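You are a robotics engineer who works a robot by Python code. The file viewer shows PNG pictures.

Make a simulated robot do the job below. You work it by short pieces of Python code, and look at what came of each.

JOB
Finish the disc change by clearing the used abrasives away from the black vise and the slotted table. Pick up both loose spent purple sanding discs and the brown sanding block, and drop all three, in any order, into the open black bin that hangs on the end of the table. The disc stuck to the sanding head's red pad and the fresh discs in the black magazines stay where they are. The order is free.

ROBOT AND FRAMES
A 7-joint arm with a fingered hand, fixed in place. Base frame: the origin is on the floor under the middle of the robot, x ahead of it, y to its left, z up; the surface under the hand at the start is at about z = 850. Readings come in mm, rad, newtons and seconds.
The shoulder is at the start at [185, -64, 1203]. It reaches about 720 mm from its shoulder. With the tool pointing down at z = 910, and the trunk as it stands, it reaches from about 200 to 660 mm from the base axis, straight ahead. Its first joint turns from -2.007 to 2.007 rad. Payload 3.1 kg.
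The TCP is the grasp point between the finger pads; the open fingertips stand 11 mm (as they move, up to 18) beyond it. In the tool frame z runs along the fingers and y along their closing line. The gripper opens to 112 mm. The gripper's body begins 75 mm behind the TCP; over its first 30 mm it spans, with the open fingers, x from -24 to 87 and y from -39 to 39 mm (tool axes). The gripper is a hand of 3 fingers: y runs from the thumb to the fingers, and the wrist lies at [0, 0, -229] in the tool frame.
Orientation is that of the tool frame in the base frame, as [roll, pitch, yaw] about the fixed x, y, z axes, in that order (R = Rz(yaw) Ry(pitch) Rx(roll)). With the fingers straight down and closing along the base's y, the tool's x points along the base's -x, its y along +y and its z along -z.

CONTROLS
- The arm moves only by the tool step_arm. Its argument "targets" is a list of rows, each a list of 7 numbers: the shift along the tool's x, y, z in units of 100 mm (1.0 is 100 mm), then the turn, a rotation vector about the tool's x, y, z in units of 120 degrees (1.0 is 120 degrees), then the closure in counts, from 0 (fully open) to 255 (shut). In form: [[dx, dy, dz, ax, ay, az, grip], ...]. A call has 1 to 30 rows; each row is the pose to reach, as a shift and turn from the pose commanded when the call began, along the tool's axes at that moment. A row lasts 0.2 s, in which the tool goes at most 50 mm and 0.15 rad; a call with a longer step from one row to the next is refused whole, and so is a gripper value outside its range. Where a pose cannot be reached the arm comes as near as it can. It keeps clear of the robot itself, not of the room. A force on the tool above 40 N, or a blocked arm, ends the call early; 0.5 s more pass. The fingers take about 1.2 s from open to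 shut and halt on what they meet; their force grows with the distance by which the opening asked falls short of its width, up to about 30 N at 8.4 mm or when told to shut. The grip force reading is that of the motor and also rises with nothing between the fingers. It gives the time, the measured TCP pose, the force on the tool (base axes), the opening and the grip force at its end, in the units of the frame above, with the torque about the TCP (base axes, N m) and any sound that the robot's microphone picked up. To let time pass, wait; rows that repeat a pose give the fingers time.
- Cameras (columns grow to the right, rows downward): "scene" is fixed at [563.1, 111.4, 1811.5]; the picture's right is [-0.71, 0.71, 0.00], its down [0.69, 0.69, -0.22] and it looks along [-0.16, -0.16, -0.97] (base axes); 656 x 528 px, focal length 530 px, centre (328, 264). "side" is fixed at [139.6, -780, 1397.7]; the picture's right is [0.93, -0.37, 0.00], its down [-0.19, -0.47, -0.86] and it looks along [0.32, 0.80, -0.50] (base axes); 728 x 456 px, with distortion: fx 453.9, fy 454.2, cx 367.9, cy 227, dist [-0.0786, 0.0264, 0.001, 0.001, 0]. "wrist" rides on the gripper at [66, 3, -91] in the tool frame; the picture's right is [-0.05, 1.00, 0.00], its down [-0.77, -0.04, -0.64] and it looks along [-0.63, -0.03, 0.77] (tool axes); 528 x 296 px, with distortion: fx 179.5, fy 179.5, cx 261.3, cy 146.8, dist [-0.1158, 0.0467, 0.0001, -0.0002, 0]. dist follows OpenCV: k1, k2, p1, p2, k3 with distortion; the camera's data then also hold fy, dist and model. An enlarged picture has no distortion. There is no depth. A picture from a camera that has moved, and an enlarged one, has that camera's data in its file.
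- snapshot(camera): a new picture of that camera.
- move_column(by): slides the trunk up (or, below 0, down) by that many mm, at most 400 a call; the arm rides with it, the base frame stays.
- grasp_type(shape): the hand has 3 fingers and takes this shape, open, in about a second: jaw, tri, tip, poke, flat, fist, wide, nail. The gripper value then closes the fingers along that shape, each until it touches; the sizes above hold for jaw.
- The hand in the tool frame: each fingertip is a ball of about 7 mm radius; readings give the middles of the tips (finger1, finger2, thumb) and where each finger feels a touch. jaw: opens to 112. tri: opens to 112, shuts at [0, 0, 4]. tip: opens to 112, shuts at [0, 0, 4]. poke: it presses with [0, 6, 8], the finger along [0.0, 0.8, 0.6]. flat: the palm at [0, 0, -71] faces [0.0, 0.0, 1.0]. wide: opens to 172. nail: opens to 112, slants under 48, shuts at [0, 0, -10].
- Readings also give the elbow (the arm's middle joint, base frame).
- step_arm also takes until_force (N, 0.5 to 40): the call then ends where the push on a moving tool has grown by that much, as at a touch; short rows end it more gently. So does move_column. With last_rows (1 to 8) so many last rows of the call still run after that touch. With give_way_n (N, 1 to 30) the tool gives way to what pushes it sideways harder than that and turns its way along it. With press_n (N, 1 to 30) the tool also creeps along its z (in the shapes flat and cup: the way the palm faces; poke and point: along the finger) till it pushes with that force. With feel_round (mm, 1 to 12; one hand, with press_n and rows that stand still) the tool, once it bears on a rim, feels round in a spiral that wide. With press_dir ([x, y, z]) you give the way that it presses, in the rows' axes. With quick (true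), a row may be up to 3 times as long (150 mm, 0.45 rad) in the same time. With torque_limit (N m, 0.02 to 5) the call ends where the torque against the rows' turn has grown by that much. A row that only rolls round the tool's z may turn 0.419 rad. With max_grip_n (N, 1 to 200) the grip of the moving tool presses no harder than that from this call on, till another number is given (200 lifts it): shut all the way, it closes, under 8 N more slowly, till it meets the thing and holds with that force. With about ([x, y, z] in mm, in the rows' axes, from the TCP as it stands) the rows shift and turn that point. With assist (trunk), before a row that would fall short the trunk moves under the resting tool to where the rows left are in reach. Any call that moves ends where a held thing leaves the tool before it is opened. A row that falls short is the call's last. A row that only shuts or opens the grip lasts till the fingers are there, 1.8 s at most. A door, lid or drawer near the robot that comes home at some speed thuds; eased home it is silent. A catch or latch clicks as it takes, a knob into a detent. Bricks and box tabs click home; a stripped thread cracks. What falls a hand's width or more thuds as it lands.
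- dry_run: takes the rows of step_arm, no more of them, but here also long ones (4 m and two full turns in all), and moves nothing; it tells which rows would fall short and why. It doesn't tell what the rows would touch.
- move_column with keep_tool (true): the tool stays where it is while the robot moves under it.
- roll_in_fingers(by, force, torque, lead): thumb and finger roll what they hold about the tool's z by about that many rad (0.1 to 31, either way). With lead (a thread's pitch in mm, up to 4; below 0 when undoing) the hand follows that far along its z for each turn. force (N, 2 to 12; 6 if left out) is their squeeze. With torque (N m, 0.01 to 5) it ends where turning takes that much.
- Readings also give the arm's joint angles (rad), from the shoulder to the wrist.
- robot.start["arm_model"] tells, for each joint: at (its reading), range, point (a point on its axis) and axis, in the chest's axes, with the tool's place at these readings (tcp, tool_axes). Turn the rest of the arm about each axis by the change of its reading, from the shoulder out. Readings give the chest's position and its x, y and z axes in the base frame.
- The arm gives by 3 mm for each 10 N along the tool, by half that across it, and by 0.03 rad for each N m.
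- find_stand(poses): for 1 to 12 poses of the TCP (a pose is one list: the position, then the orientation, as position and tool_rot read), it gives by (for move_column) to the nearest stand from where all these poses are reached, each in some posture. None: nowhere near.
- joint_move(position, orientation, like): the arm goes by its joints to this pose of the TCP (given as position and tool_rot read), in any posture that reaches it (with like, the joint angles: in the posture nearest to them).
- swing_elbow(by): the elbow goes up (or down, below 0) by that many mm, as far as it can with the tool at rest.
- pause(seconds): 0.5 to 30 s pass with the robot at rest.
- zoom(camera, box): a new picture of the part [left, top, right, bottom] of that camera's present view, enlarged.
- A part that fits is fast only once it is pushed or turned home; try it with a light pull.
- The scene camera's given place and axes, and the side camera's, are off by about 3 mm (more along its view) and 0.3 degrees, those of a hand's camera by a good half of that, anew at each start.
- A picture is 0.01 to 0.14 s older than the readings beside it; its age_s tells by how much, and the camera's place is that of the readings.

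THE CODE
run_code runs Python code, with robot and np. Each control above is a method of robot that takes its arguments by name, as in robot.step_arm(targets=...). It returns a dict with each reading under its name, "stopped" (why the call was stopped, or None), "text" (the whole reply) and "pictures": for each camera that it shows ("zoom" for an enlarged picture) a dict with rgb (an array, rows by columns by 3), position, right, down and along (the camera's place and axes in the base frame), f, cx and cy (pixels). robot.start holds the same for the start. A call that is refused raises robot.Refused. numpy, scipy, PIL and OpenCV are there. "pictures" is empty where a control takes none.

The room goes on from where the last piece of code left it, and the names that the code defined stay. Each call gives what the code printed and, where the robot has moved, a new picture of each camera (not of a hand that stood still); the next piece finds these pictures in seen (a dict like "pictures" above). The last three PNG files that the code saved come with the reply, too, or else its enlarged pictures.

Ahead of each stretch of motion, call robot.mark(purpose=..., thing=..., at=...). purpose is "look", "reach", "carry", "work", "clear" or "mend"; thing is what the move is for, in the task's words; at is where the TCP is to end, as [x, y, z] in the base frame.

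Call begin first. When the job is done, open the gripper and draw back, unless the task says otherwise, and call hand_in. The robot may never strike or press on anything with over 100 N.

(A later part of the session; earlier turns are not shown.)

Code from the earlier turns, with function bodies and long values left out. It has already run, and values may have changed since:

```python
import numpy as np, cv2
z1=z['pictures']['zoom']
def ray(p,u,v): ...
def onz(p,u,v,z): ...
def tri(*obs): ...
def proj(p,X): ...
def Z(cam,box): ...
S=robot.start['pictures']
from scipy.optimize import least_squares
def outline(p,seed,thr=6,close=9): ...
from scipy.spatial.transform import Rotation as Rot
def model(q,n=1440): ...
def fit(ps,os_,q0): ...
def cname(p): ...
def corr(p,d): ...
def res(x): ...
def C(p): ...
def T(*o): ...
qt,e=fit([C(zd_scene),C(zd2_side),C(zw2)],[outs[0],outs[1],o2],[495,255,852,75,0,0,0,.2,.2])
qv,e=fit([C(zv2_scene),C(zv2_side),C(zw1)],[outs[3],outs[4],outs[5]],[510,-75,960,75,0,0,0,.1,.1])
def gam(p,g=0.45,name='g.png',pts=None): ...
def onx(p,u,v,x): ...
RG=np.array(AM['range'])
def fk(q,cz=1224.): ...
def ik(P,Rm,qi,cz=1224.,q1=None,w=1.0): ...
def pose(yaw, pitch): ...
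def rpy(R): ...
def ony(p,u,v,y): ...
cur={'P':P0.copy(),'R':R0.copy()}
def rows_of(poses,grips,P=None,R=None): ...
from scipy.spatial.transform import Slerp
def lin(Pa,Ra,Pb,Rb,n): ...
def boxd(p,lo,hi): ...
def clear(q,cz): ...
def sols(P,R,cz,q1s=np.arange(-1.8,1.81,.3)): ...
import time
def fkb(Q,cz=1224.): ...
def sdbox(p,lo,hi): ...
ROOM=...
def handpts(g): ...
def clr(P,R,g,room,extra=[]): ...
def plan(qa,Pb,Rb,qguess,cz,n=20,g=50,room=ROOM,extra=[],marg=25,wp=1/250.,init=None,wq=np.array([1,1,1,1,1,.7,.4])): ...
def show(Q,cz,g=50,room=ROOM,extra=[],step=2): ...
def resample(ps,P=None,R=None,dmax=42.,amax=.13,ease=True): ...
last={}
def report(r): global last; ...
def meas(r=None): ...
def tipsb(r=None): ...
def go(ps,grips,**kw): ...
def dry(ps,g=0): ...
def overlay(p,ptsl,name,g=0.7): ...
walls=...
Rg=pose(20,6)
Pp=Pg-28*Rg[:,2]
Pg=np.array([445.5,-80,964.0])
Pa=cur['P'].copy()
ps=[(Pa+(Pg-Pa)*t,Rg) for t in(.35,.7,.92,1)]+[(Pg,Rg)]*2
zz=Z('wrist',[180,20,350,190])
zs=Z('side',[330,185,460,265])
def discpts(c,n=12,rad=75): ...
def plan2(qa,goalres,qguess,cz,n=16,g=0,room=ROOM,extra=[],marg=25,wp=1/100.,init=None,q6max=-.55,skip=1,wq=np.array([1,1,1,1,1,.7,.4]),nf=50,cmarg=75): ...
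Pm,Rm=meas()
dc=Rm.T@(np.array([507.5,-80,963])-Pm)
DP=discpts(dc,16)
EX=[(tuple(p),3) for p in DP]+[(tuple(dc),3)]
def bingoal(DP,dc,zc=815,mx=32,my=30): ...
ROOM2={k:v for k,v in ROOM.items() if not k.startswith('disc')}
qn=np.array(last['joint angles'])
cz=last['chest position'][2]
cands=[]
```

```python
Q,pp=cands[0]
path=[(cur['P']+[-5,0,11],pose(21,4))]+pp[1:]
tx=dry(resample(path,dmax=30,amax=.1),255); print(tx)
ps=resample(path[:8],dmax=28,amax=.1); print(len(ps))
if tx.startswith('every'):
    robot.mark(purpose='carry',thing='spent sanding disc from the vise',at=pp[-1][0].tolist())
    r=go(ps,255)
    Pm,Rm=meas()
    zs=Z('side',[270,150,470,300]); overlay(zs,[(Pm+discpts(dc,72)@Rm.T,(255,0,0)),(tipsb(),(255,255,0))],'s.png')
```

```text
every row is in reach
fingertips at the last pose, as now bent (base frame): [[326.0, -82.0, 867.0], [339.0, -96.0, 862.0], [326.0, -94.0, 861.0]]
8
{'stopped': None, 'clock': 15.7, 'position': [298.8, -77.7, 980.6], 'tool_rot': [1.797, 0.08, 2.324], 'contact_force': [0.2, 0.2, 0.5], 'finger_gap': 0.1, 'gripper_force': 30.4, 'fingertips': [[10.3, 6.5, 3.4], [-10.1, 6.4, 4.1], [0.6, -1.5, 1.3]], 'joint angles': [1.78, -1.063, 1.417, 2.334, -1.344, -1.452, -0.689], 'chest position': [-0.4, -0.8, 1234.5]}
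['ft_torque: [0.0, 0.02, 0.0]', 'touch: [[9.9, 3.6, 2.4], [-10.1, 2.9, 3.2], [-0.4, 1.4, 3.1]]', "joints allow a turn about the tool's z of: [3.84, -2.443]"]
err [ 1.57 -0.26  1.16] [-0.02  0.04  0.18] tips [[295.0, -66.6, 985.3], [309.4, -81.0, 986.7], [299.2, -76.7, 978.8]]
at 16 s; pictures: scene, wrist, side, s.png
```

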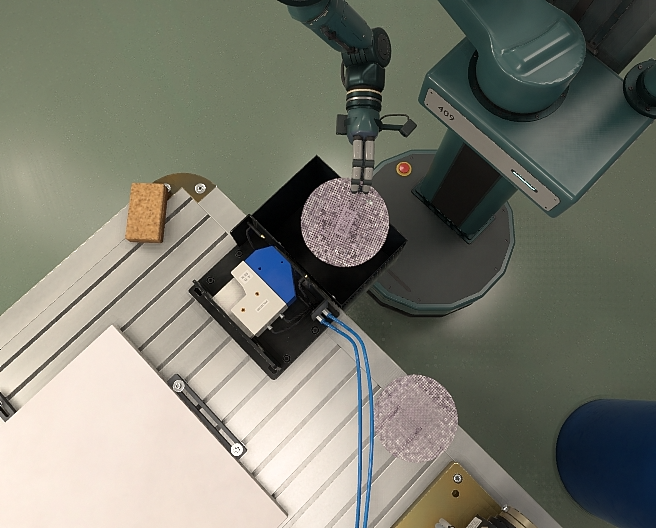

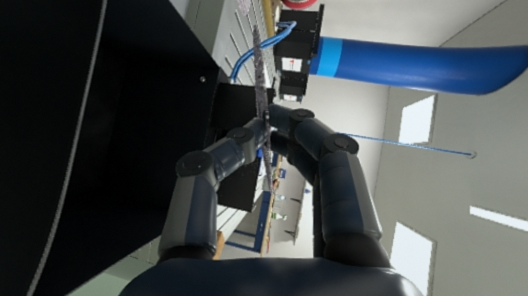

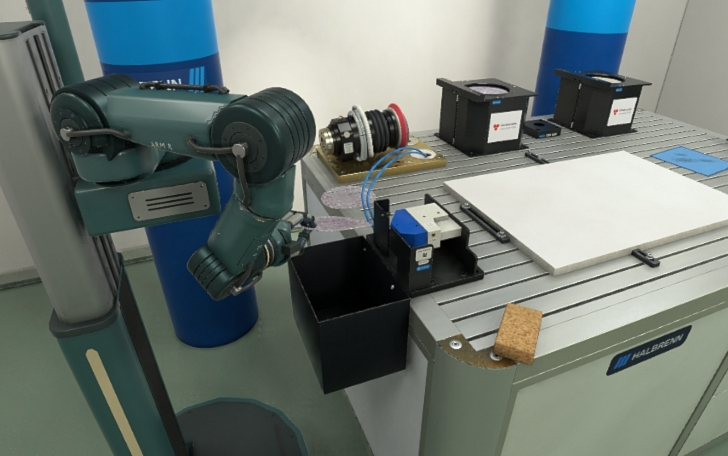

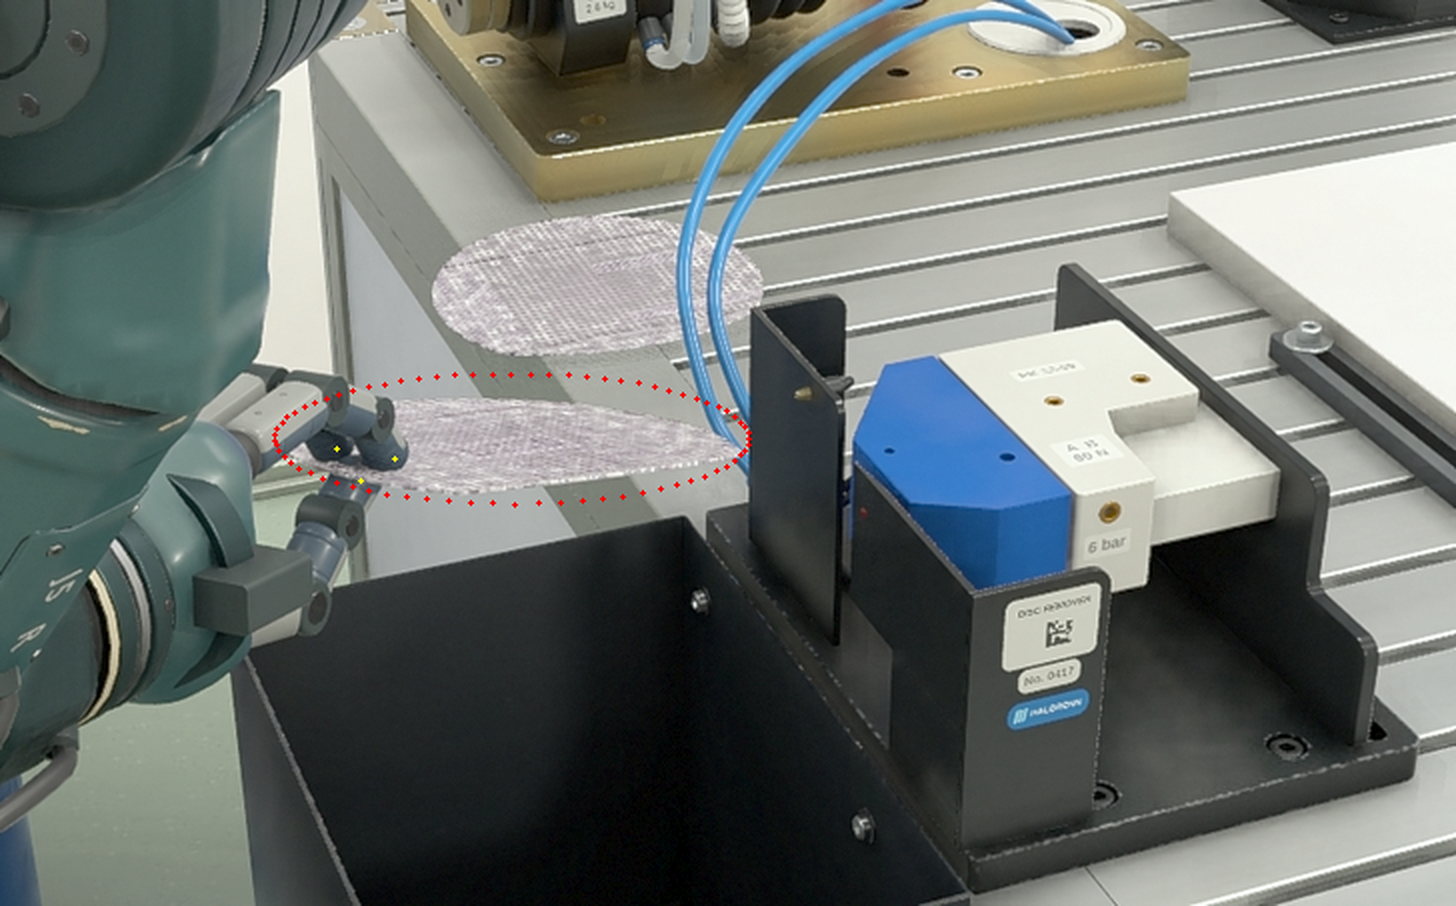

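```python
def handpts(g):
    h=g/2+7; k=31+g*.2
    return [((10,h,4),8),((-10,h,4),8),((0,-h,3),8),((10,k,-38),11),((-10,k,-38),11),((0,-k-3,-40),12),((0,0,-90),42),((66,3,-91),25),((-45,0,-105),22),((0,0,-150),50),((0,0,-229),60)]
qn=np.array(last['joint angles']); cz=last['chest position'][2]
Q,c=plan2(qn,bingoal(DP,dc,zc=800,mx=30,my=32),cands[0][0][-1],cz,n=9,g=28,room=ROOM2,extra=EX,marg=22,skip=0,q6max=-.62); print(c)
pp=show(Q,cz,28,ROOM2,EX,step=1); X=pp[-1][0]+DP@pp[-1][1].T; print(X.min(0),X.max(0),pp[-1][1][:,1])
print(dry(resample(pp,dmax=30,amax=.11),255))
```

```text
0.21214193385519015
0 [302. -80. 967.] [ 0.67  0.67 -0.32] [ 1.75 -1.05  1.36  2.32 -1.34 -1.33 -0.56] 21
1 [306. -84. 953.] [ 0.61  0.68 -0.4 ] [ 1.72 -1.04  1.31  2.3  -1.33 -1.23 -0.45] 22
2 [311. -87. 939.] [ 0.54  0.68 -0.49] [ 1.68 -1.04  1.27  2.28 -1.32 -1.12 -0.33] 24
3 [316. -89. 926.] [ 0.47  0.67 -0.57] [ 1.63 -1.05  1.23  2.26 -1.31 -1.01 -0.21] 21
4 [322. -89. 912.] [ 0.4   0.66 -0.64] [ 1.57 -1.05  1.21  2.22 -1.32 -0.91 -0.09] 22
5 [329. -89. 899.] [ 0.33  0.63 -0.7 ] [ 1.52 -1.05  1.2   2.18 -1.32 -0.82  0.02] 22
6 [336. -88. 885.] [ 0.26  0.6  -0.76] [ 1.46 -1.06  1.2   2.14 -1.33 -0.73  0.12] 21
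7 [341. -86. 870.] [ 0.2   0.56 -0.8 ] [ 1.41 -1.06  1.23  2.1  -1.33 -0.66  0.22] 21
8 [344. -85. 855.] [ 0.17  0.53 -0.83] [ 1.37 -1.06  1.26  2.05 -1.32 -0.61  0.31] 21
[ 319.16 -131.89  733.53] [417.48  -1.4  866.92] [0.75 0.48 0.46]
every row is in reach
fingertips at the last pose, as now bent (base frame): [[344.0, -72.0, 858.0], [357.0, -86.0, 851.0], [343.0, -85.0, 852.0]]
at 16 s; pictures: scene, wrist, side
```

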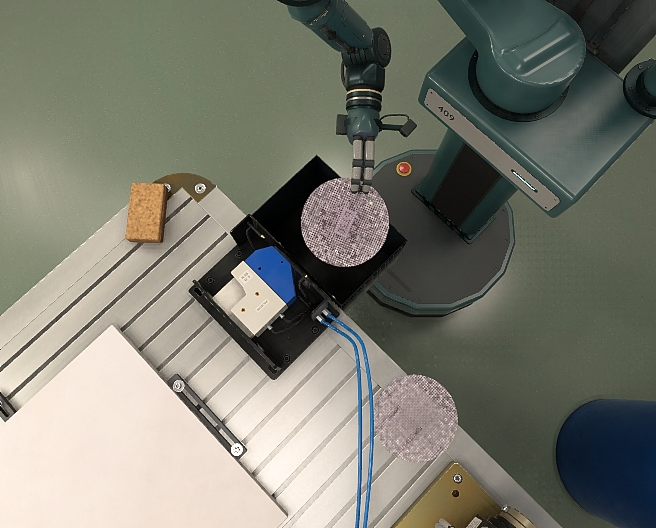

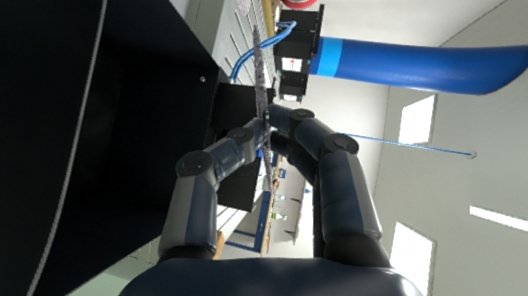

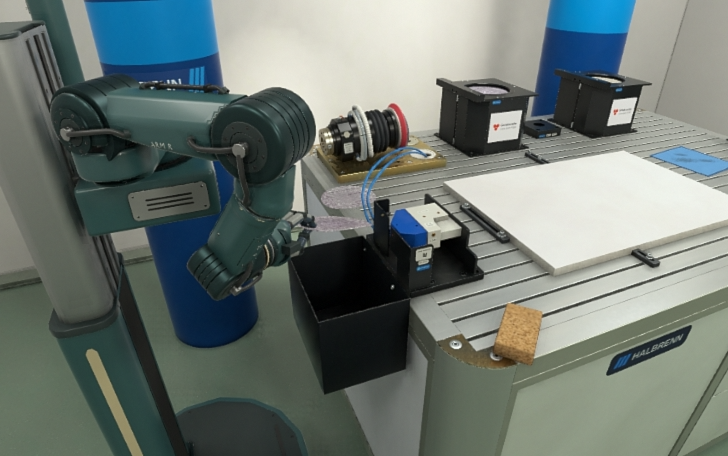

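```python
ps=resample(pp,dmax=28,amax=.11)
robot.mark(purpose='carry',thing='spent sanding disc from the vise',at=pp[-1][0].tolist())
r=go(ps,255)
Pm,Rm=meas()
if not r['stopped'] and np.linalg.norm(Pm-pp[-1][0])<6:
    robot.mark(purpose='clear',thing='spent sanding disc from the vise',at=pp[-1][0].tolist())
    r=go([ps[-1]]*2,175)
```

```text
{'stopped': None, 'clock': 19.1, 'position': [345.8, -84.0, 854.3], 'tool_rot': [2.637, -0.324, 2.314], 'contact_force': [-0.5, 0.6, 0.4], 'finger_gap': 0.1, 'gripper_force': 29.4, 'fingertips': [[10.3, 6.5, 3.4], [-10.1, 6.4, 4.1], [0.6, -1.5, 1.3]], 'joint angles': [1.197, -0.831, 1.222, 2.171, -1.271, -0.621, 0.168], 'chest position': [1.5, -0.8, 1224.4]}
['ft_torque: [0.03, -0.01, 0.0]', 'touch: [[10.2, 2.9, 3.5], [-9.6, 3.6, 2.6], [-0.2, 2.2, 3.5]]', "joints allow a turn about the tool's z of: [3.142, -3.84]"]
err [ 1.58  0.86 -0.2 ] [ 0.04 -0.09  0.04] tips [[344.6, -71.9, 857.7], [357.8, -85.8, 850.6], [344.5, -83.6, 852.7]]
{'stopped': None, 'clock': 20.6, 'position': [345.8, -83.9, 854.4], 'tool_rot': [2.637, -0.324, 2.314], 'contact_force': [0.3, 0.4, 1.1], 'finger_gap': 35.4, 'gripper_force': 0.0, 'fingertips': [[9.8, 23.9, 3.8], [-10.2, 24.1, 4.0], [0.1, -25.3, 3.0]], 'joint angles': [1.197, -0.831, 1.222, 2.171, -1.271, -0.621, 0.168], 'chest position': [1.5, -0.8, 1224.4]}
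['mean force: [0.01, -0.01, -0.22]', 'ft_torque: [0.0, 0.01, 0.0]', "joints allow a turn about the tool's z of: [2.967, -3.84]"]
err [ 1.58  0.96 -0.1 ] [ 0.04 -0.09  0.04] tips [[358.0, -63.6, 865.3], [371.1, -77.3, 858.9], [327.3, -94.4, 840.3]]
at 21 s; pictures: scene, wrist, side
```

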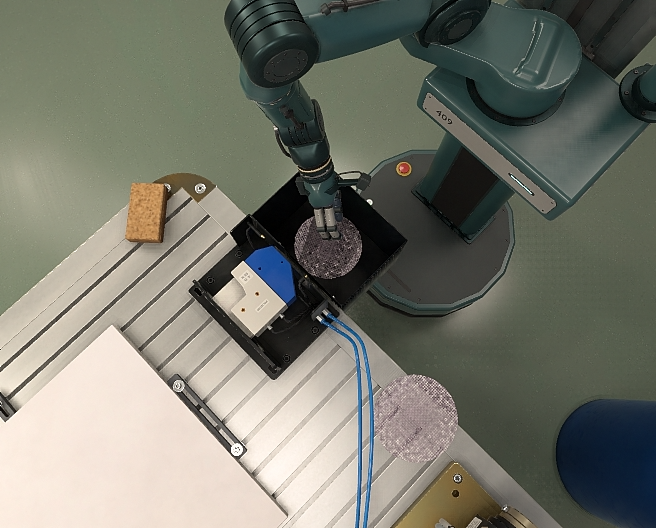

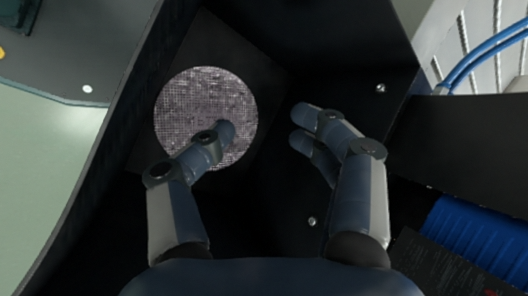

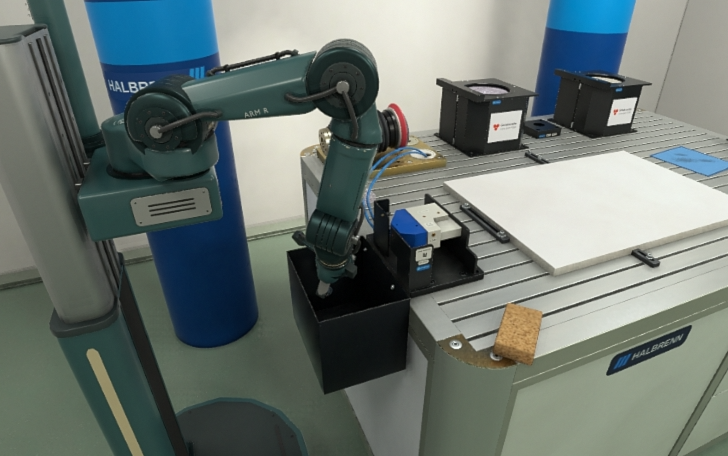

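```python
qn=np.array(last['joint angles']); cz=last['chest position'][2]
Rg=pose(3,6); Pg=np.array([430.5,258,853.]); Pp=Pg-30*Rg[:,2]
def posegoal(Pb,Rb): return lambda P,R,q: np.r_[(P-Pb)*.3,Rot.from_matrix(R@Rb.T).as_rotvec()*80]
ROOM3=dict(ROOM2); ROOM3['tdisc']=([418,185,850],[567,333,858])
Pp2=Pg-42*Rg[:,2]
Q,c=plan2(qn,posegoal(Pp2,Rg),np.array([-.9,-.4,2.0,1.55,1.3,-1.6,.33]),cz,n=18,g=35,room=ROOM3,marg=28,skip=1,q6max=-.68,wp=1/130.,cmarg=90,nf=70); print(c)
pp=show(Q,cz,35,ROOM3,step=1)
path=pp+[(Pp,Rg)]
ps=resample(path); print(len(ps)); print(dry(ps+[(Pg,Rg)],175))
```

```text
0.9742528200255762
0 [354. -57. 874.] [ 0.21  0.59 -0.78] [ 1.14 -0.82  1.19  2.24 -1.22 -0.72  0.16] 31
1 [363. -31. 892.] [ 0.24  0.63 -0.73] [ 1.09 -0.81  1.17  2.3  -1.16 -0.83  0.15] 44
2 [372.  -4. 907.] [ 0.28  0.67 -0.69] [ 1.02 -0.8   1.16  2.35 -1.1  -0.93  0.15] 39
3 [380.  23. 918.] [ 0.31  0.7  -0.64] [ 0.94 -0.8   1.17  2.38 -1.03 -1.04  0.15] 25
4 [387.  53. 920.] [ 0.33  0.73 -0.6 ] [ 0.86 -0.8   1.22  2.39 -0.95 -1.16  0.14] 26
5 [393.  81. 915.] [ 0.36  0.74 -0.57] [ 0.75 -0.8   1.29  2.39 -0.84 -1.28  0.11] 29
6 [397. 108. 907.] [ 0.39  0.73 -0.56] [ 0.62 -0.79  1.36  2.39 -0.72 -1.4   0.1 ] 35
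7 [399. 134. 899.] [ 0.43  0.71 -0.56] [ 0.48 -0.78  1.43  2.39 -0.58 -1.52  0.11] 34
8 [399. 158. 892.] [ 0.47  0.68 -0.56] [ 0.32 -0.76  1.49  2.39 -0.43 -1.63  0.14] 34
9 [398. 180. 886.] [ 0.51  0.65 -0.57] [ 0.15 -0.73  1.54  2.39 -0.27 -1.73  0.2 ] 28
10 [396. 201. 882.] [ 0.56  0.6  -0.57] [-0.02 -0.69  1.58  2.39 -0.09 -1.8   0.28] 27
11 [395. 219. 879.] [ 0.62  0.55 -0.56] [-0.21 -0.64  1.62  2.38  0.1  -1.83  0.37] 28
12 [393. 235. 876.] [ 0.69  0.5  -0.53] [-0.39 -0.58  1.66  2.34  0.29 -1.83  0.45] 27
13 [392. 247. 873.] [ 0.76  0.45 -0.47] [-0.55 -0.5   1.73  2.26  0.47 -1.84  0.52] 27
14 [390. 255. 870.] [ 0.84  0.4  -0.37] [-0.73 -0.41  1.82  2.13  0.67 -1.84  0.57] 26
15 [388. 258. 866.] [ 0.91  0.3  -0.27] [-0.88 -0.34  1.88  1.99  0.89 -1.76  0.59] 27
16 [387. 258. 862.] [ 0.96  0.19 -0.18] [-0.99 -0.29  1.94  1.82  1.07 -1.68  0.55] 27
17 [389. 256. 857.] [ 0.99  0.05 -0.1 ] [-1.07 -0.24  1.99  1.63  1.24 -1.62  0.46] 24
17
every row is in reach
fingertips at the last pose, as now bent (base frame): [[436.0, 268.0, 876.0], [438.0, 248.0, 876.0], [431.0, 258.0, 828.0]]
at 21 s; pictures: scene, wrist, side
```

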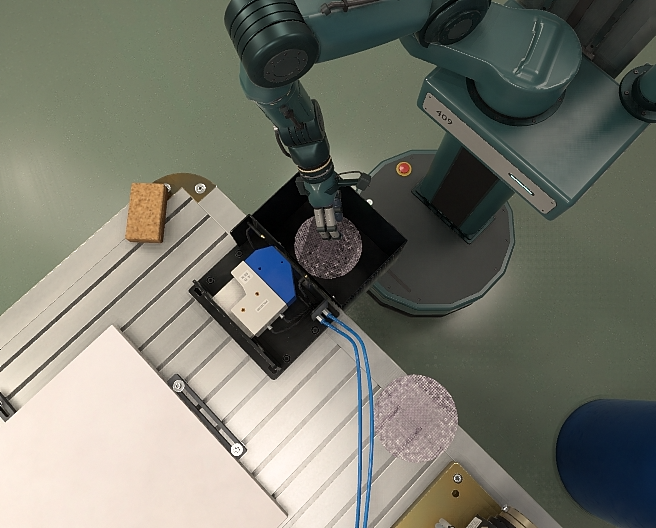

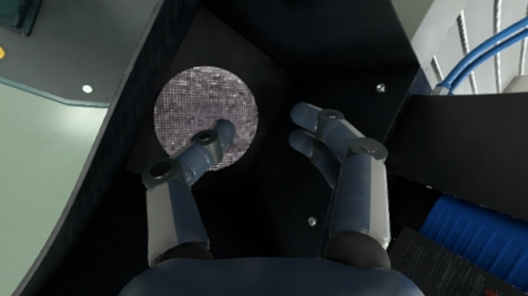

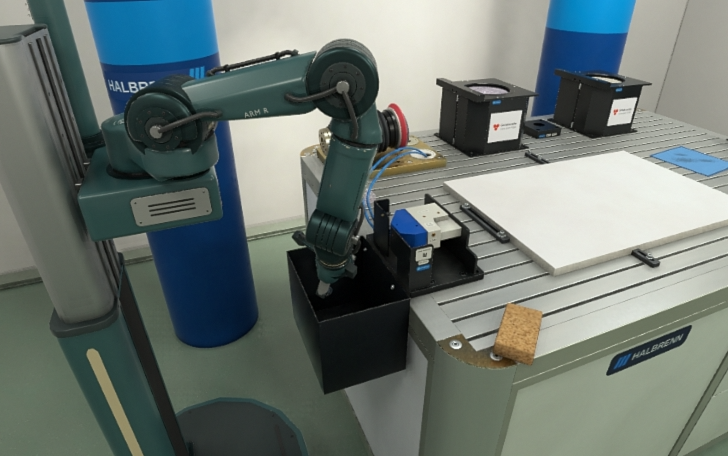

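```python
ps=resample(path,dmax=36,amax=.115); print(len(ps))
robot.mark(purpose='reach',thing='spent sanding disc on the slotted table',at=Pp.tolist())
r=go(ps,175)
edge=np.linspace([448,150,852],[448,360,852],43)
zz=Z('wrist',[180,20,350,190]); overlay(zz,[(model(qt,72),(255,0,0)),(edge,(0,255,0)),(tipsb(),(255,255,0))],'w.png')
zs=Z('scene',[365,330,495,470]); overlay(zs,[(model(qt,72),(255,0,0)),(edge,(0,255,0)),(tipsb(),(255,255,0))],'s.png')
```

```text
19
{'stopped': None, 'clock': 25.7, 'position': [399.6, 254.6, 856.2], 'tool_rot': [1.678, 0.003, 1.626], 'contact_force': [-0.6, -0.3, 0.2], 'finger_gap': 35.5, 'gripper_force': 0.0, 'fingertips': [[9.8, 23.9, 3.8], [-10.2, 24.1, 4.0], [0.1, -25.3, 3.0]], 'joint angles': [-0.325, -1.351, 1.929, 1.405, 1.6, -1.457, 0.194], 'chest position': [0.4, 2.3, 1224.6]}
['ft_torque: [0.01, -0.03, -0.01]', "joints allow a turn about the tool's z of: [0.349, -3.316]"]
err [-1.11 -1.84  0.06] [-0.18  0.13  0.16] tips [[405.4, 264.8, 879.5], [406.7, 244.8, 879.8], [399.9, 254.6, 830.7]]
at 26 s; pictures: scene, wrist, side, w.png, s.png
```

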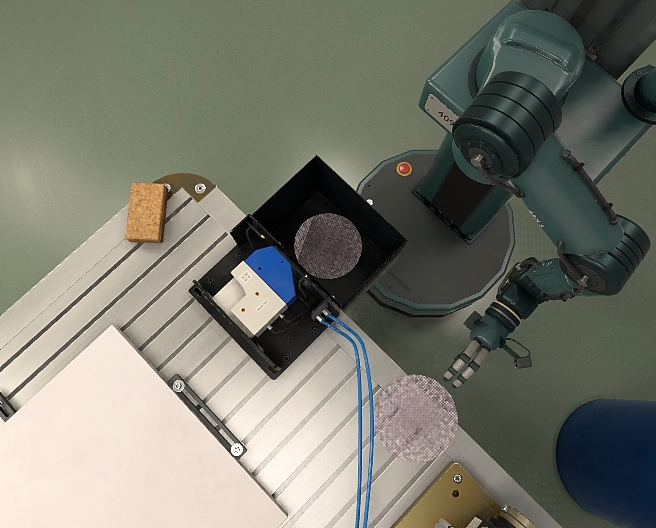

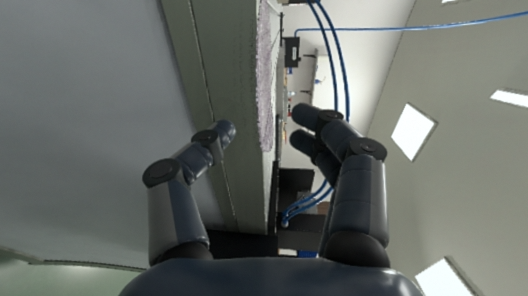

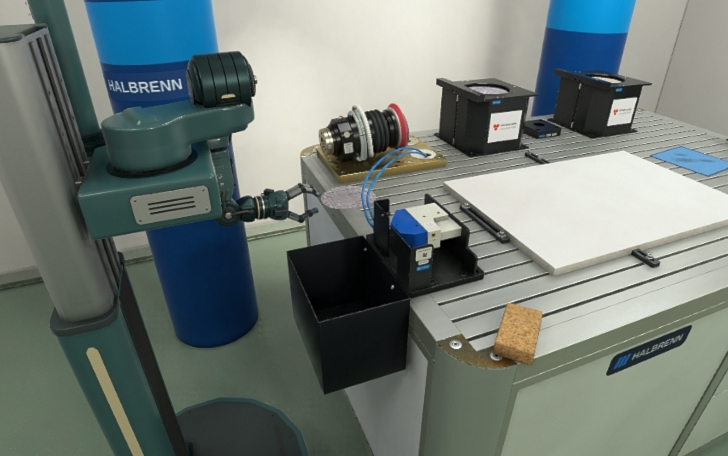

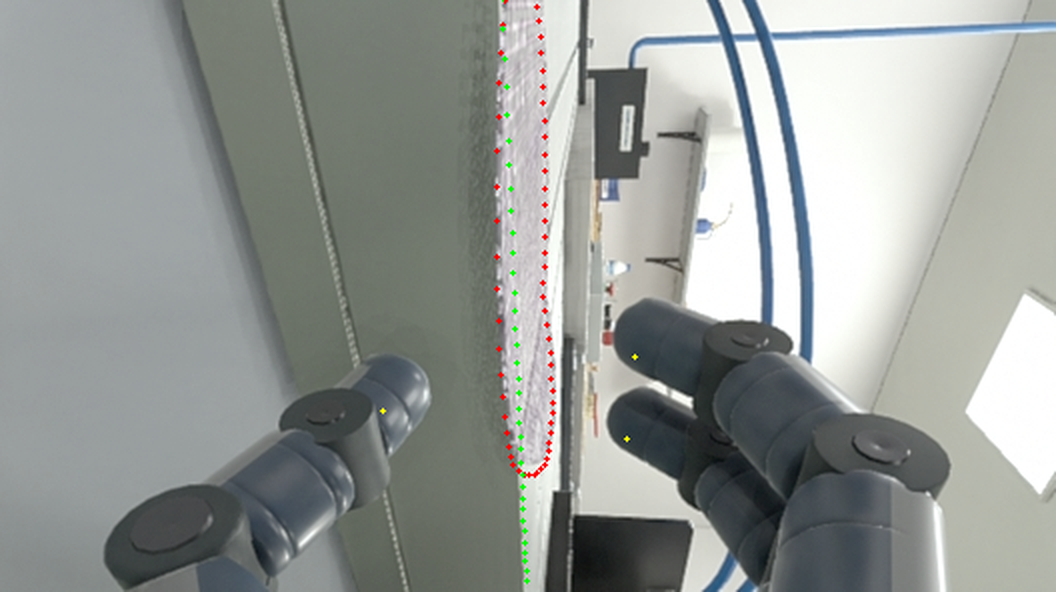

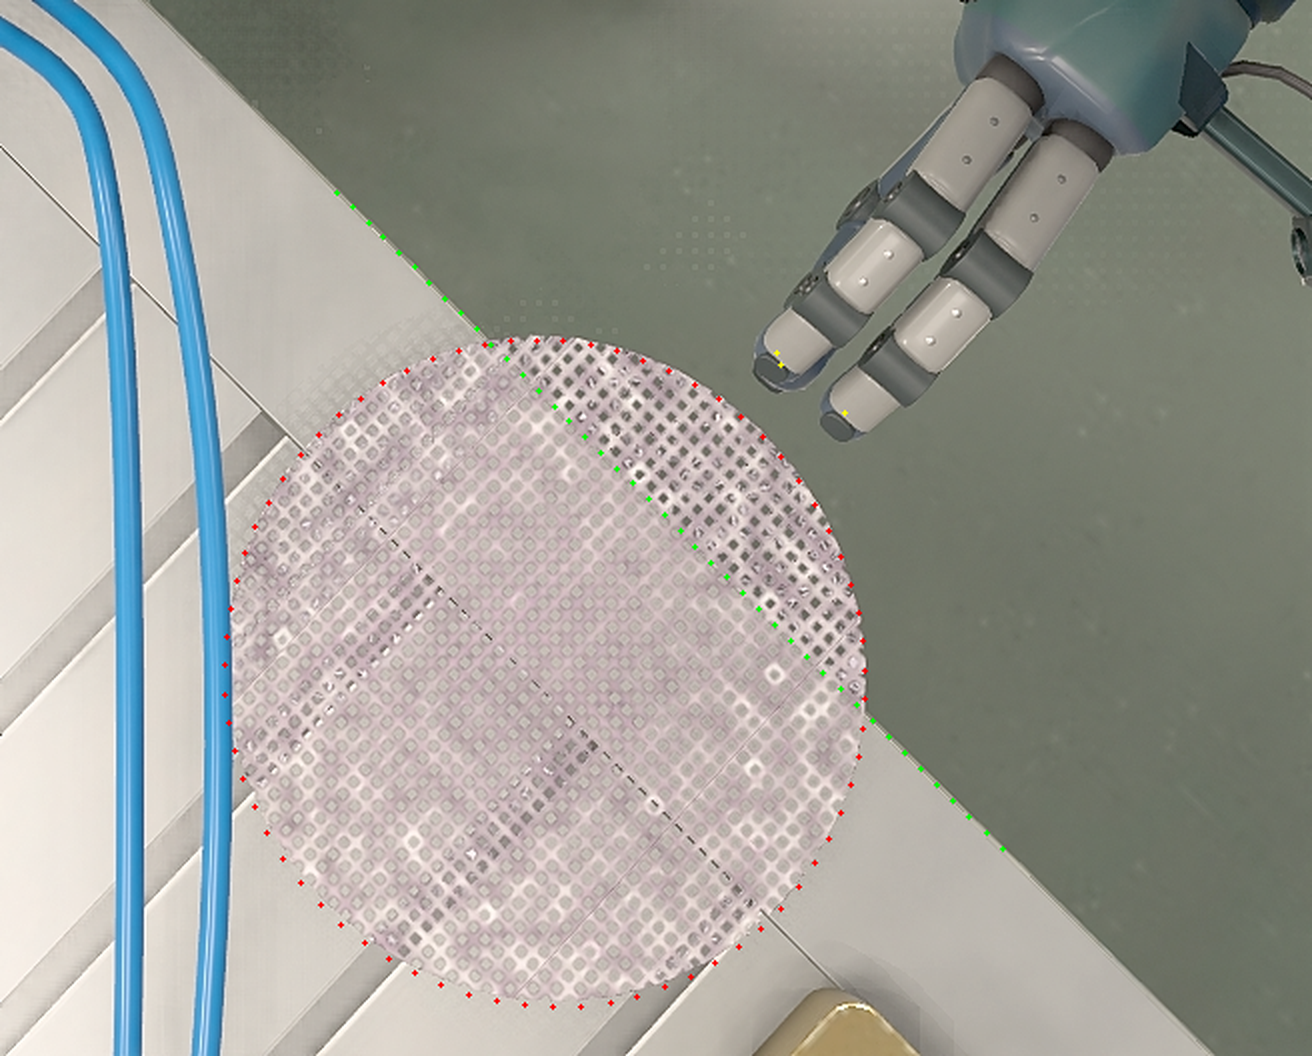

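```python
Rg=pose(3,4); Pg=np.array([431.5,258.5,852.0])
robot.mark(purpose='reach',thing='spent sanding disc on the slotted table',at=Pg.tolist())
Pa=cur['P'].copy(); sl=Slerp([0,1],Rot.from_matrix([cur['R'],Rg]))
ps=[(Pa+(Pg-Pa)*t,sl(t).as_matrix()) for t in(.35,.7,.92,1)]+[(Pg,Rg)]*2
r=go(ps,[175,175,175,175,255,255])
zz=Z('wrist',[180,20,350,190]); overlay(zz,[(tipsb(),(255,255,0))],'w.png')
zs=Z('scene',[365,330,495,470]); overlay(zs,[(model(qt,72),(255,0,0)),(edge,(0,255,0)),(tipsb(),(255,255,0))],'s.png')
```

```text
{'stopped': None, 'clock': 29.0, 'position': [431.5, 258.8, 851.7], 'tool_rot': [1.642, 0.003, 1.621], 'contact_force': [0.4, 0.6, 1.6], 'finger_gap': 0.4, 'gripper_force': 29.9, 'fingertips': [[10.2, 3.2, 2.9], [-10.0, 3.5, 2.8], [0.5, -6.4, 2.3]], 'joint angles': [-0.288, -1.241, 1.991, 1.276, 1.47, -1.515, 0.127], 'chest position': [0.6, 2.1, 1224.6]}
['mean force: [0.57, -0.18, 1.3]', 'ft_torque: [0.03, -0.05, -0.01]', 'touch: [[10.3, -0.1, 4.5], [-10.3, -0.8, 3.6], [0.2, -2.0, 1.5]]', "joints allow a turn about the tool's z of: [2.269, -3.316]"]
err [ 0.   0.3 -0.3] [-0.18  0.07 -0.12] tips [[434.1, 269.2, 854.7], [435.0, 249.0, 855.0], [433.3, 259.4, 845.2]]
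at 29 s; pictures: scene, wrist, side, w.png, s.png
```

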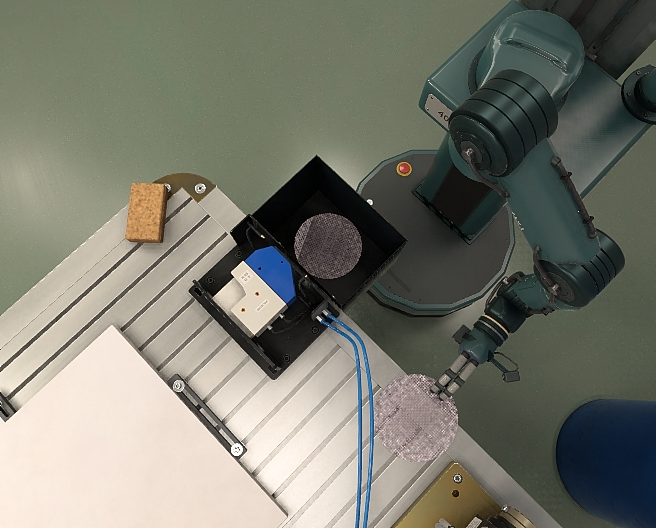

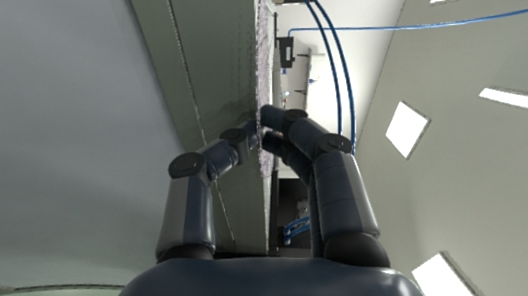

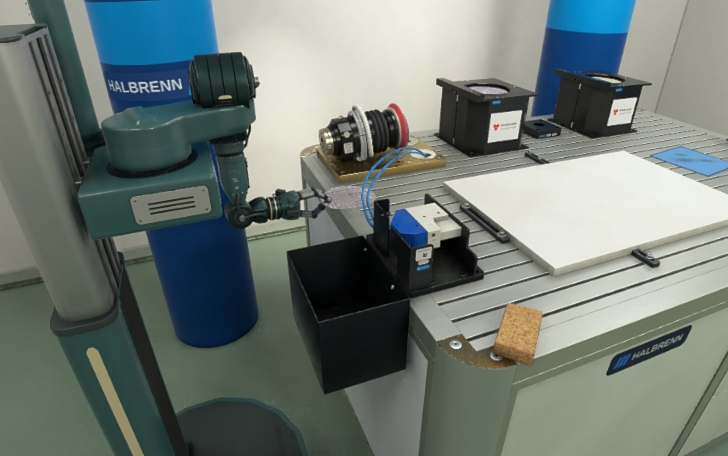

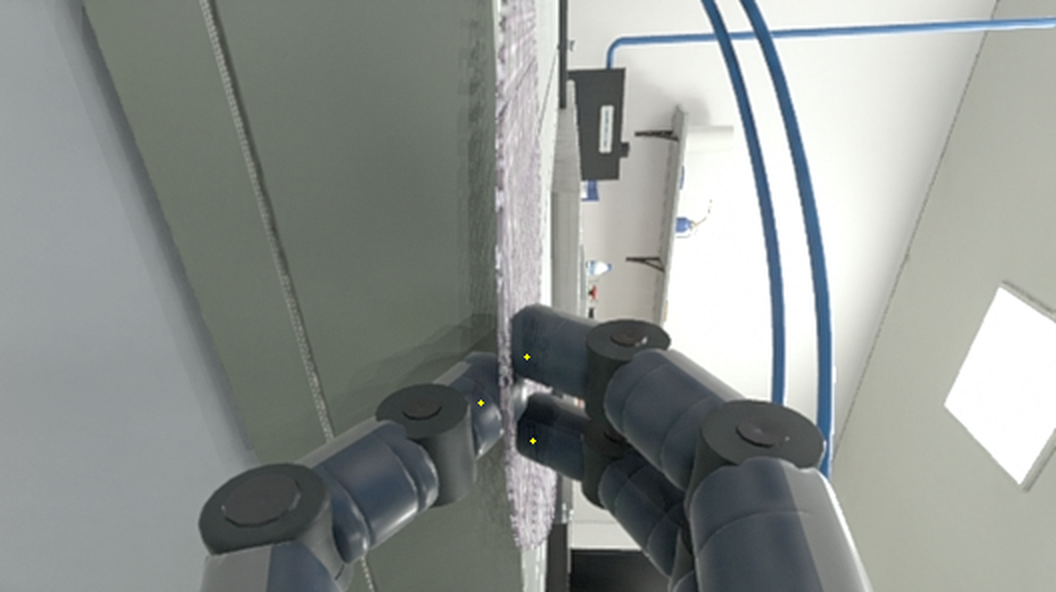

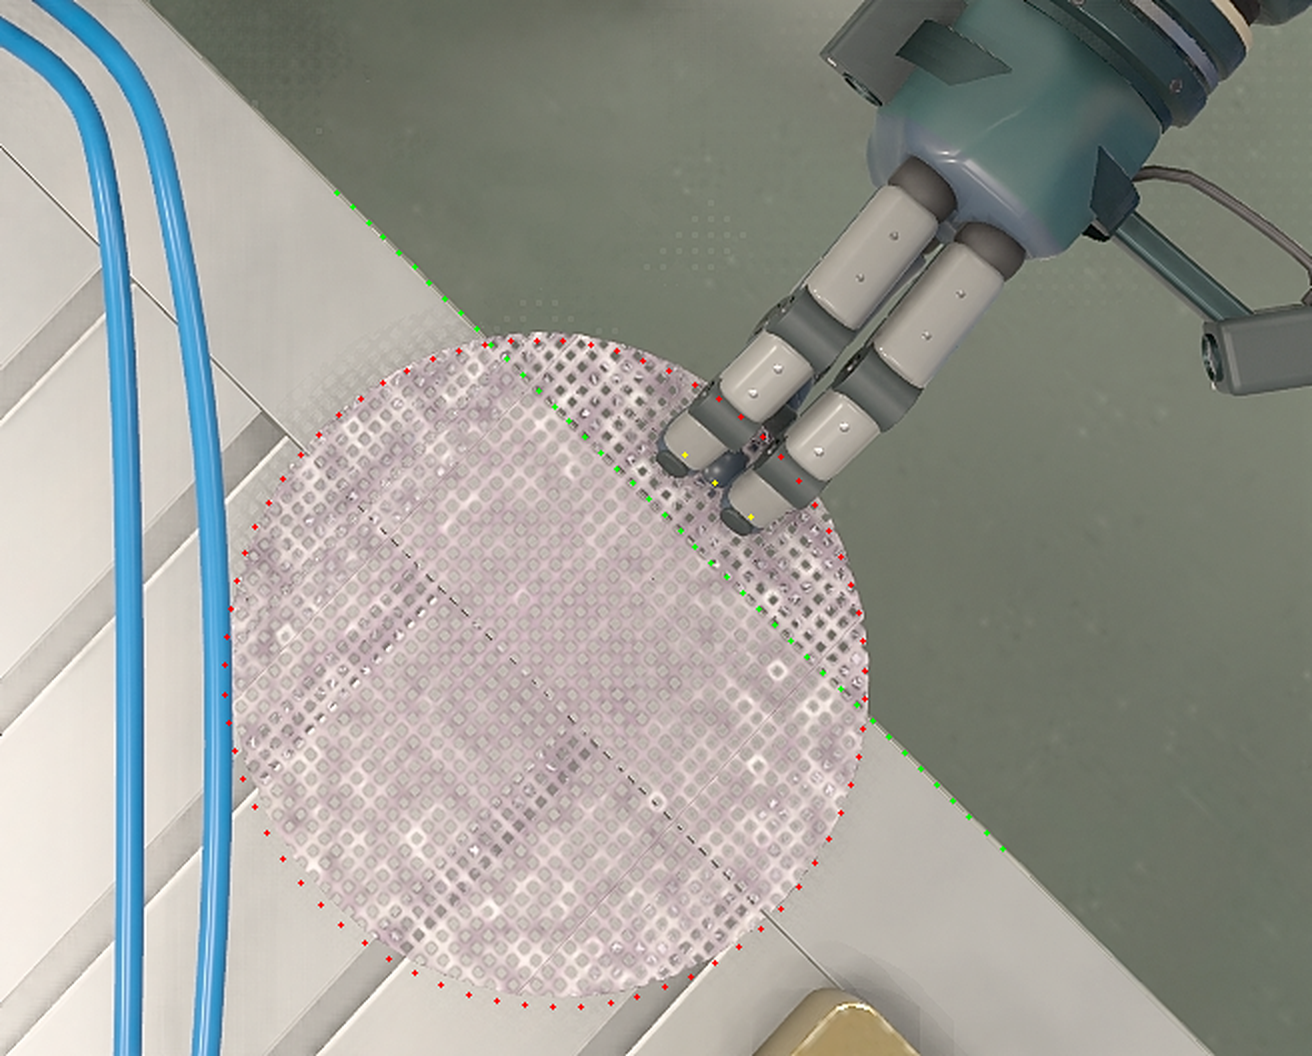

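```python
def bluemask(p):
    im=p['rgb'].astype(int); return (im[...,2]-im[...,0]>70)&(im[...,1]-im[...,0]>35)
ms=bluemask(S['scene']); ms[:305]=0; ms[:,:325]=0; ms[:,400:]=0
md=cv2.dilate(bluemask(z1).astype(np.uint8),np.ones((2,2)))>0; md[245:]=0
mw=cv2.dilate(bluemask(S['wrist']).astype(np.uint8),np.ones((3,3)))>0
H=[]
for v,u in np.argwhere(ms)[::3]:
    o,d=ray(C(S['scene']),u,v); zs_=np.arange(860,1080,2.); X=o+np.outer((zs_-o[2])/d[2],d)
    ok=np.ones(len(X),bool)
    for p,m in((z1,md),(S['wrist'],mw)):
        uv=proj(C(p),X).round().astype(int); ins=(uv[:,0]>=0)&(uv[:,0]<m.shape[1])&(uv[:,1]>=0)&(uv[:,1]<m.shape[0])
        ok&=ins; ok[ins]&=m[uv[ins,1],uv[ins,0]]
    H+=list(X[ok])
H=np.array(H)
for y in range(20,330,30):
    k=(H[:,1]>=y)&(H[:,1]<y+30)
    if k.any(): print(y,H[k].min(0).round(),H[k].max(0).round())
```

```text
20 [470.  34. 882.] [474.  48. 894.]
50 [467.  52. 872.] [ 488.   80. 1010.]
80 [468.  81. 860.] [ 499.  110. 1008.]
110 [476. 110. 860.] [520. 139. 994.]
140 [494. 140. 860.] [553. 170. 994.]
170 [518. 170. 860.] [583. 200. 990.]
200 [554. 200. 950.] [614. 230. 984.]
230 [589. 230. 938.] [642. 260. 976.]
260 [619. 260. 936.] [679. 290. 966.]
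290 [664. 290. 934.] [679. 300. 952.]
at 29 s; pictures: none, as the robot has not moved
```

```python
ROOM4={k:v for k,v in ROOM2.items() if k!='hose'}
ROOM4['h1']=([462,30,850],[505,120,950]); ROOM4['h2']=([485,110,890],[555,175,990]); ROOM4['h3']=([520,165,925],[690,300,995]); ROOM4['gold']=([498,350,850],[760,700,1010])
Pm,Rm=meas(); dc=Rm.T@(np.array([491.5,258.5,851])-Pm); print(dc); dc[1]=-1
DP=discpts(dc,16); EX=[(tuple(p),3) for p in DP]+[(tuple(dc),3)]
qn=np.array(last['joint angles']); cz=last['chest position'][2]
cands=[]
for guess in([-.6,1.0,1.15,2.3,.8,-.7,-.3],[-.4,.4,1.2,2.4,.3,-.8,0.6]):
    t=time.time(); Q,c=plan2(qn,bingoal(DP,dc,zc=803,mx=30,my=32),np.array(guess),cz,n=18,g=20,room=ROOM4,extra=EX,marg=26,skip=2,q6max=-.68,nf=70,cmarg=85); print(c,time.time()-t)
    pp=show(Q,cz,20,ROOM4,EX,step=1); cands.append((Q,pp)); X=pp[-1][0]+DP@pp[-1][1].T; print(X.min(0),X.max(0),pp[-1][1][:,1])
```

```text
[-3.31  3.55 59.81]
8.025435537802334 48.64437246322632
0 [428. 254. 870.] [ 1.    0.07 -0.04] [-0.36 -1.17  1.95  1.42  1.45 -1.56  0.26] 8
1 [425. 250. 883.] [ 0.99  0.11 -0.03] [-0.39 -1.13  1.91  1.56  1.41 -1.59  0.43] 16
2 [423. 248. 890.] [ 0.99  0.16 -0.03] [-0.41 -1.11  1.89  1.65  1.36 -1.63  0.56] 14
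3 [424. 246. 895.] [ 0.98  0.21 -0.03] [-0.41 -1.09  1.89  1.71  1.3  -1.67  0.68] 16
4 [427. 244. 897.] [ 0.96  0.27 -0.01] [-0.38 -1.08  1.91  1.73  1.22 -1.74  0.75] 18
5 [432. 243. 897.] [0.95 0.31 0.  ] [-0.33 -1.07  1.93  1.72  1.14 -1.8   0.76] 16
6 [438. 240. 896.] [0.95 0.33 0.  ] [-0.32 -1.03  1.94  1.71  1.07 -1.84  0.73] 15
7 [442. 228. 891.] [ 0.96  0.29 -0.01] [-0.35 -0.95  1.95  1.73  1.07 -1.84  0.71] 14
8 [439. 197. 897.] [ 0.97  0.22 -0.07] [-0.42 -0.86  1.92  1.89  1.11 -1.82  0.86] 13
9 [426. 140. 924.] [ 0.96 -0.25  0.12] [-0.65 -0.63  1.94  1.75  1.6  -1.69  0.71] -14
10 [393.  86. 954.] [ 0.61 -0.73  0.3 ] [-0.7  -0.38  1.92  1.48  2.02 -1.77  0.41] 17
11 [364.  47. 966.] [ 0.47 -0.86  0.21] [-0.72 -0.3   1.78  1.71  2.13 -1.6   0.47] 21
12 [343.  18. 960.] [ 0.29 -0.96 -0.08] [-0.69 -0.24  1.53  1.99  2.15 -1.27  0.15] 20
13 [337.  -4. 945.] [ 0.26 -0.91 -0.32] [-0.61 -0.26  1.39  2.23  1.97 -1.01  0.08] 34
14 [339. -20. 925.] [ 0.18 -0.84 -0.52] [-0.48 -0.26  1.29  2.35  1.76 -0.84  0.02] 36
15 [346. -32. 902.] [ 0.12 -0.74 -0.66] [-0.36 -0.25  1.25  2.39  1.53 -0.75  0.03] 27
16 [354. -41. 879.] [ 0.09 -0.63 -0.77] [-0.24 -0.23  1.24  2.4   1.28 -0.68  0.1 ] 24
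17 [361. -48. 855.] [ 0.07 -0.51 -0.86] [-0.13 -0.21  1.26  2.39  1.   -0.65  0.27] 18
[ 308.43 -139.79  735.92] [417.15 -19.94 872.03] [ 0.68 -0.6   0.42]
9.49554124268042 30.415270566940308
0 [426. 253. 869.] [ 0.99  0.12 -0.03] [-0.4  -1.12  1.96  1.47  1.39 -1.59  0.32] 8
1 [420. 248. 883.] [ 0.97  0.22 -0.04] [-0.45 -1.04  1.93  1.67  1.28 -1.67  0.53] 16
2 [413. 244. 896.] [ 0.94  0.35 -0.06] [-0.45 -1.    1.92  1.84  1.14 -1.8   0.73] 17
3 [406. 240. 908.] [ 0.85  0.5  -0.19] [-0.28 -1.1   1.8   2.11  0.88 -1.88  0.65] 21
4 [402. 237. 919.] [ 0.79  0.54 -0.29] [-0.15 -1.18  1.66  2.26  0.73 -1.87  0.55] 21
5 [398. 238. 928.] [ 0.75  0.57 -0.35] [-0.09 -1.2   1.57  2.35  0.62 -1.85  0.5 ] 23
6 [397. 241. 932.] [ 0.73  0.57 -0.37] [-0.1  -1.17  1.53  2.4   0.58 -1.84  0.52] 23
7 [400. 242. 934.] [ 0.75  0.55 -0.38] [-0.16 -1.1   1.52  2.41  0.59 -1.84  0.6 ] 19
8 [409. 234. 935.] [ 0.8   0.48 -0.36] [-0.27 -0.95  1.55  2.42  0.66 -1.86  0.78] 16
9 [417. 200. 940.] [ 0.87  0.18 -0.46] [-0.53 -0.64  1.42  2.53  0.82 -1.61  0.97] 9
10 [416. 151. 953.] [ 0.84 -0.31 -0.45] [-0.8  -0.26  1.26  2.46  1.18 -1.26 -0.18] 1
11 [388. 107. 949.] [ 0.36 -0.6  -0.71] [-0.94  0.26  0.92  2.37  1.56 -0.77 -0.93] 7
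12 [375.  75. 941.] [ 0.31 -0.59 -0.75] [-1.08  0.63  0.92  2.41  1.33 -0.76 -0.77] 8
13 [371.  52. 931.] [ 0.35 -0.59 -0.72] [-1.23  0.93  1.    2.4   1.11 -0.85 -0.62] 5
14 [370.  46. 917.] [ 0.38 -0.39 -0.84] [-1.29  1.28  0.94  2.46  0.59 -0.77 -0.4 ] 9
15 [368.  47. 904.] [ 0.38  0.01 -0.92] [-1.11  1.58  0.91  2.5  -0.31 -0.64 -0.04] 5
16 [361.   8. 886.] [ 0.39  0.07 -0.92] [-0.95  1.7   1.01  2.45 -0.56 -0.65 -0.01] 2
17 [351. -48. 860.] [ 0.34 -0.1  -0.93] [-0.9   1.72  1.11  2.36 -0.29 -0.67  0.07] 25
[ 319.51 -117.85  733.69] [418.02   4.23 873.75] [ 0.75 -0.57  0.34]
at 29 s; pictures: none, as the robot has not moved
```

```python
W=[([422,258,868],pose(0,3)),([385,245,890],pose(-18,5)),([345,200,918],pose(-42,10)),([322,125,942],pose(-58,20)),([320,50,942],pose(-62,33)),([332,-15,905],pose(-62,48)),([346,-62,856],pose(-60,58))]
W=[(np.array(p,float),r) for p,r in W]
ini=resample(W,dmax=32,amax=.12,ease=False); q=qn.copy(); Q0=[]
for p,r in ini: q,e=ik(p,r,q,cz); Q0.append(q)
Q0=np.array(Q0); _=show(Q0,cz,20,ROOM4,EX)
Q,c=plan2(qn,bingoal(DP,dc,zc=803,mx=30,my=32),None,cz,n=len(Q0),init=Q0,g=20,room=ROOM4,extra=EX,marg=26,skip=2,q6max=-.68,nf=60,cmarg=85); print(c)
pp=show(Q,cz,20,ROOM4,EX,step=1); X=pp[-1][0]+DP@pp[-1][1].T; print(X.min(0),X.max(0),pp[-1][1][:,1])
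path=[(cur['P']+[-5,-1,12],pose(1,3))]+pp[1:]
ps=resample(path,dmax=30,amax=.11); print(len(ps),dry(ps,255))
```

```text
0 [417. 256. 871.] [ 1.   -0.05 -0.06] [-0.33 -1.26  1.92  1.32  1.63 -1.51  0.1 ] 7
2 [390. 247. 887.] [ 0.96 -0.27 -0.08] [-0.42 -1.23  1.82  1.32  1.92 -1.49  0.  ] 10
4 [367. 225. 903.] [ 0.87 -0.48 -0.13] [-0.43 -1.21  1.72  1.35  2.15 -1.48 -0.05] 3
6 [345. 200. 918.] [ 0.73 -0.66 -0.17] [-0.42 -1.19  1.62  1.4   2.35 -1.48 -0.09] 12
8 [329. 148. 935.] [ 0.58 -0.76 -0.29] [-0.27 -1.3   1.43  1.65  2.5  -1.32 -0.04] 22
10 [321.  90. 942.] [ 0.45 -0.78 -0.44] [-0.07 -1.43  1.24  1.94  2.54 -1.08  0.02] 19
12 [323.  31. 931.] [ 0.37 -0.7  -0.61] [ 0.19 -1.58  1.11  2.19  2.38 -0.8   0.14] 15
14 [334. -20. 900.] [ 0.31 -0.58 -0.76] [ 0.58 -1.73  1.1   2.26  1.97 -0.6   0.32] 4
16 [346. -62. 856.] [ 0.26 -0.46 -0.85] [ 0.97 -1.8   1.2   2.16  1.52 -0.53  0.41] 13
1.1527217036061148
0 [403. 252. 872.] [ 1.   -0.06 -0.06] [-0.39 -1.26  1.91  1.36  1.7  -1.49  0.14] 8
1 [375. 245. 886.] [ 0.98 -0.16 -0.09] [-0.39 -1.35  1.81  1.43  1.9  -1.44  0.13] 17
2 [352. 235. 899.] [ 0.95 -0.27 -0.15] [-0.37 -1.42  1.69  1.5   2.07 -1.39  0.09] 20
3 [337. 221. 909.] [ 0.91 -0.35 -0.21] [-0.33 -1.48  1.6   1.56  2.18 -1.35  0.02] 25
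4 [329. 204. 918.] [ 0.87 -0.42 -0.24] [-0.29 -1.53  1.53  1.61  2.27 -1.32 -0.02] 26
5 [324. 184. 926.] [ 0.82 -0.5  -0.28] [-0.23 -1.57  1.46  1.67  2.34 -1.29 -0.05] 26
6 [322. 163. 933.] [ 0.75 -0.58 -0.32] [-0.16 -1.59  1.4   1.71  2.41 -1.27 -0.09] 25
7 [323. 141. 940.] [ 0.69 -0.65 -0.33] [-0.09 -1.61  1.36  1.75  2.46 -1.26 -0.12] 26
8 [325. 117. 945.] [ 0.61 -0.72 -0.33] [-0.02 -1.61  1.33  1.77  2.5  -1.26 -0.14] 26
9 [328.  91. 948.] [ 0.52 -0.77 -0.38] [ 0.09 -1.63  1.28  1.81  2.53 -1.22 -0.18] 24
10 [331.  65. 946.] [ 0.46 -0.78 -0.43] [ 0.22 -1.68  1.24  1.86  2.52 -1.16 -0.19] 24
11 [334.  39. 940.] [ 0.4  -0.78 -0.48] [ 0.36 -1.74  1.22  1.9   2.49 -1.09 -0.21] 25
12 [339.  15. 930.] [ 0.33 -0.77 -0.55] [ 0.51 -1.79  1.19  1.92  2.44 -1.01 -0.28] 26
13 [343.  -7. 917.] [ 0.27 -0.72 -0.63] [ 0.68 -1.82  1.16  1.95  2.38 -0.91 -0.38] 25
14 [348. -25. 900.] [ 0.23 -0.66 -0.71] [ 0.84 -1.86  1.16  1.95  2.28 -0.8  -0.47] 25
15 [352. -39. 879.] [ 0.18 -0.59 -0.79] [ 0.99 -1.88  1.18  1.92  2.2  -0.69 -0.54] 22
16 [355. -48. 854.] [ 0.15 -0.53 -0.84] [ 1.11 -1.9   1.24  1.84  2.16 -0.61 -0.57] 20
[ 304.64 -141.57  738.86] [417.46 -21.02 869.21] [ 0.64 -0.59  0.49]
19 every row is in reach
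fingertips at the last pose, as now bent (base frame): [[365.0, -46.0, 850.0], [350.0, -58.0, 855.0], [352.0, -46.0, 849.0]]
at 29 s; pictures: scene, wrist, side
```

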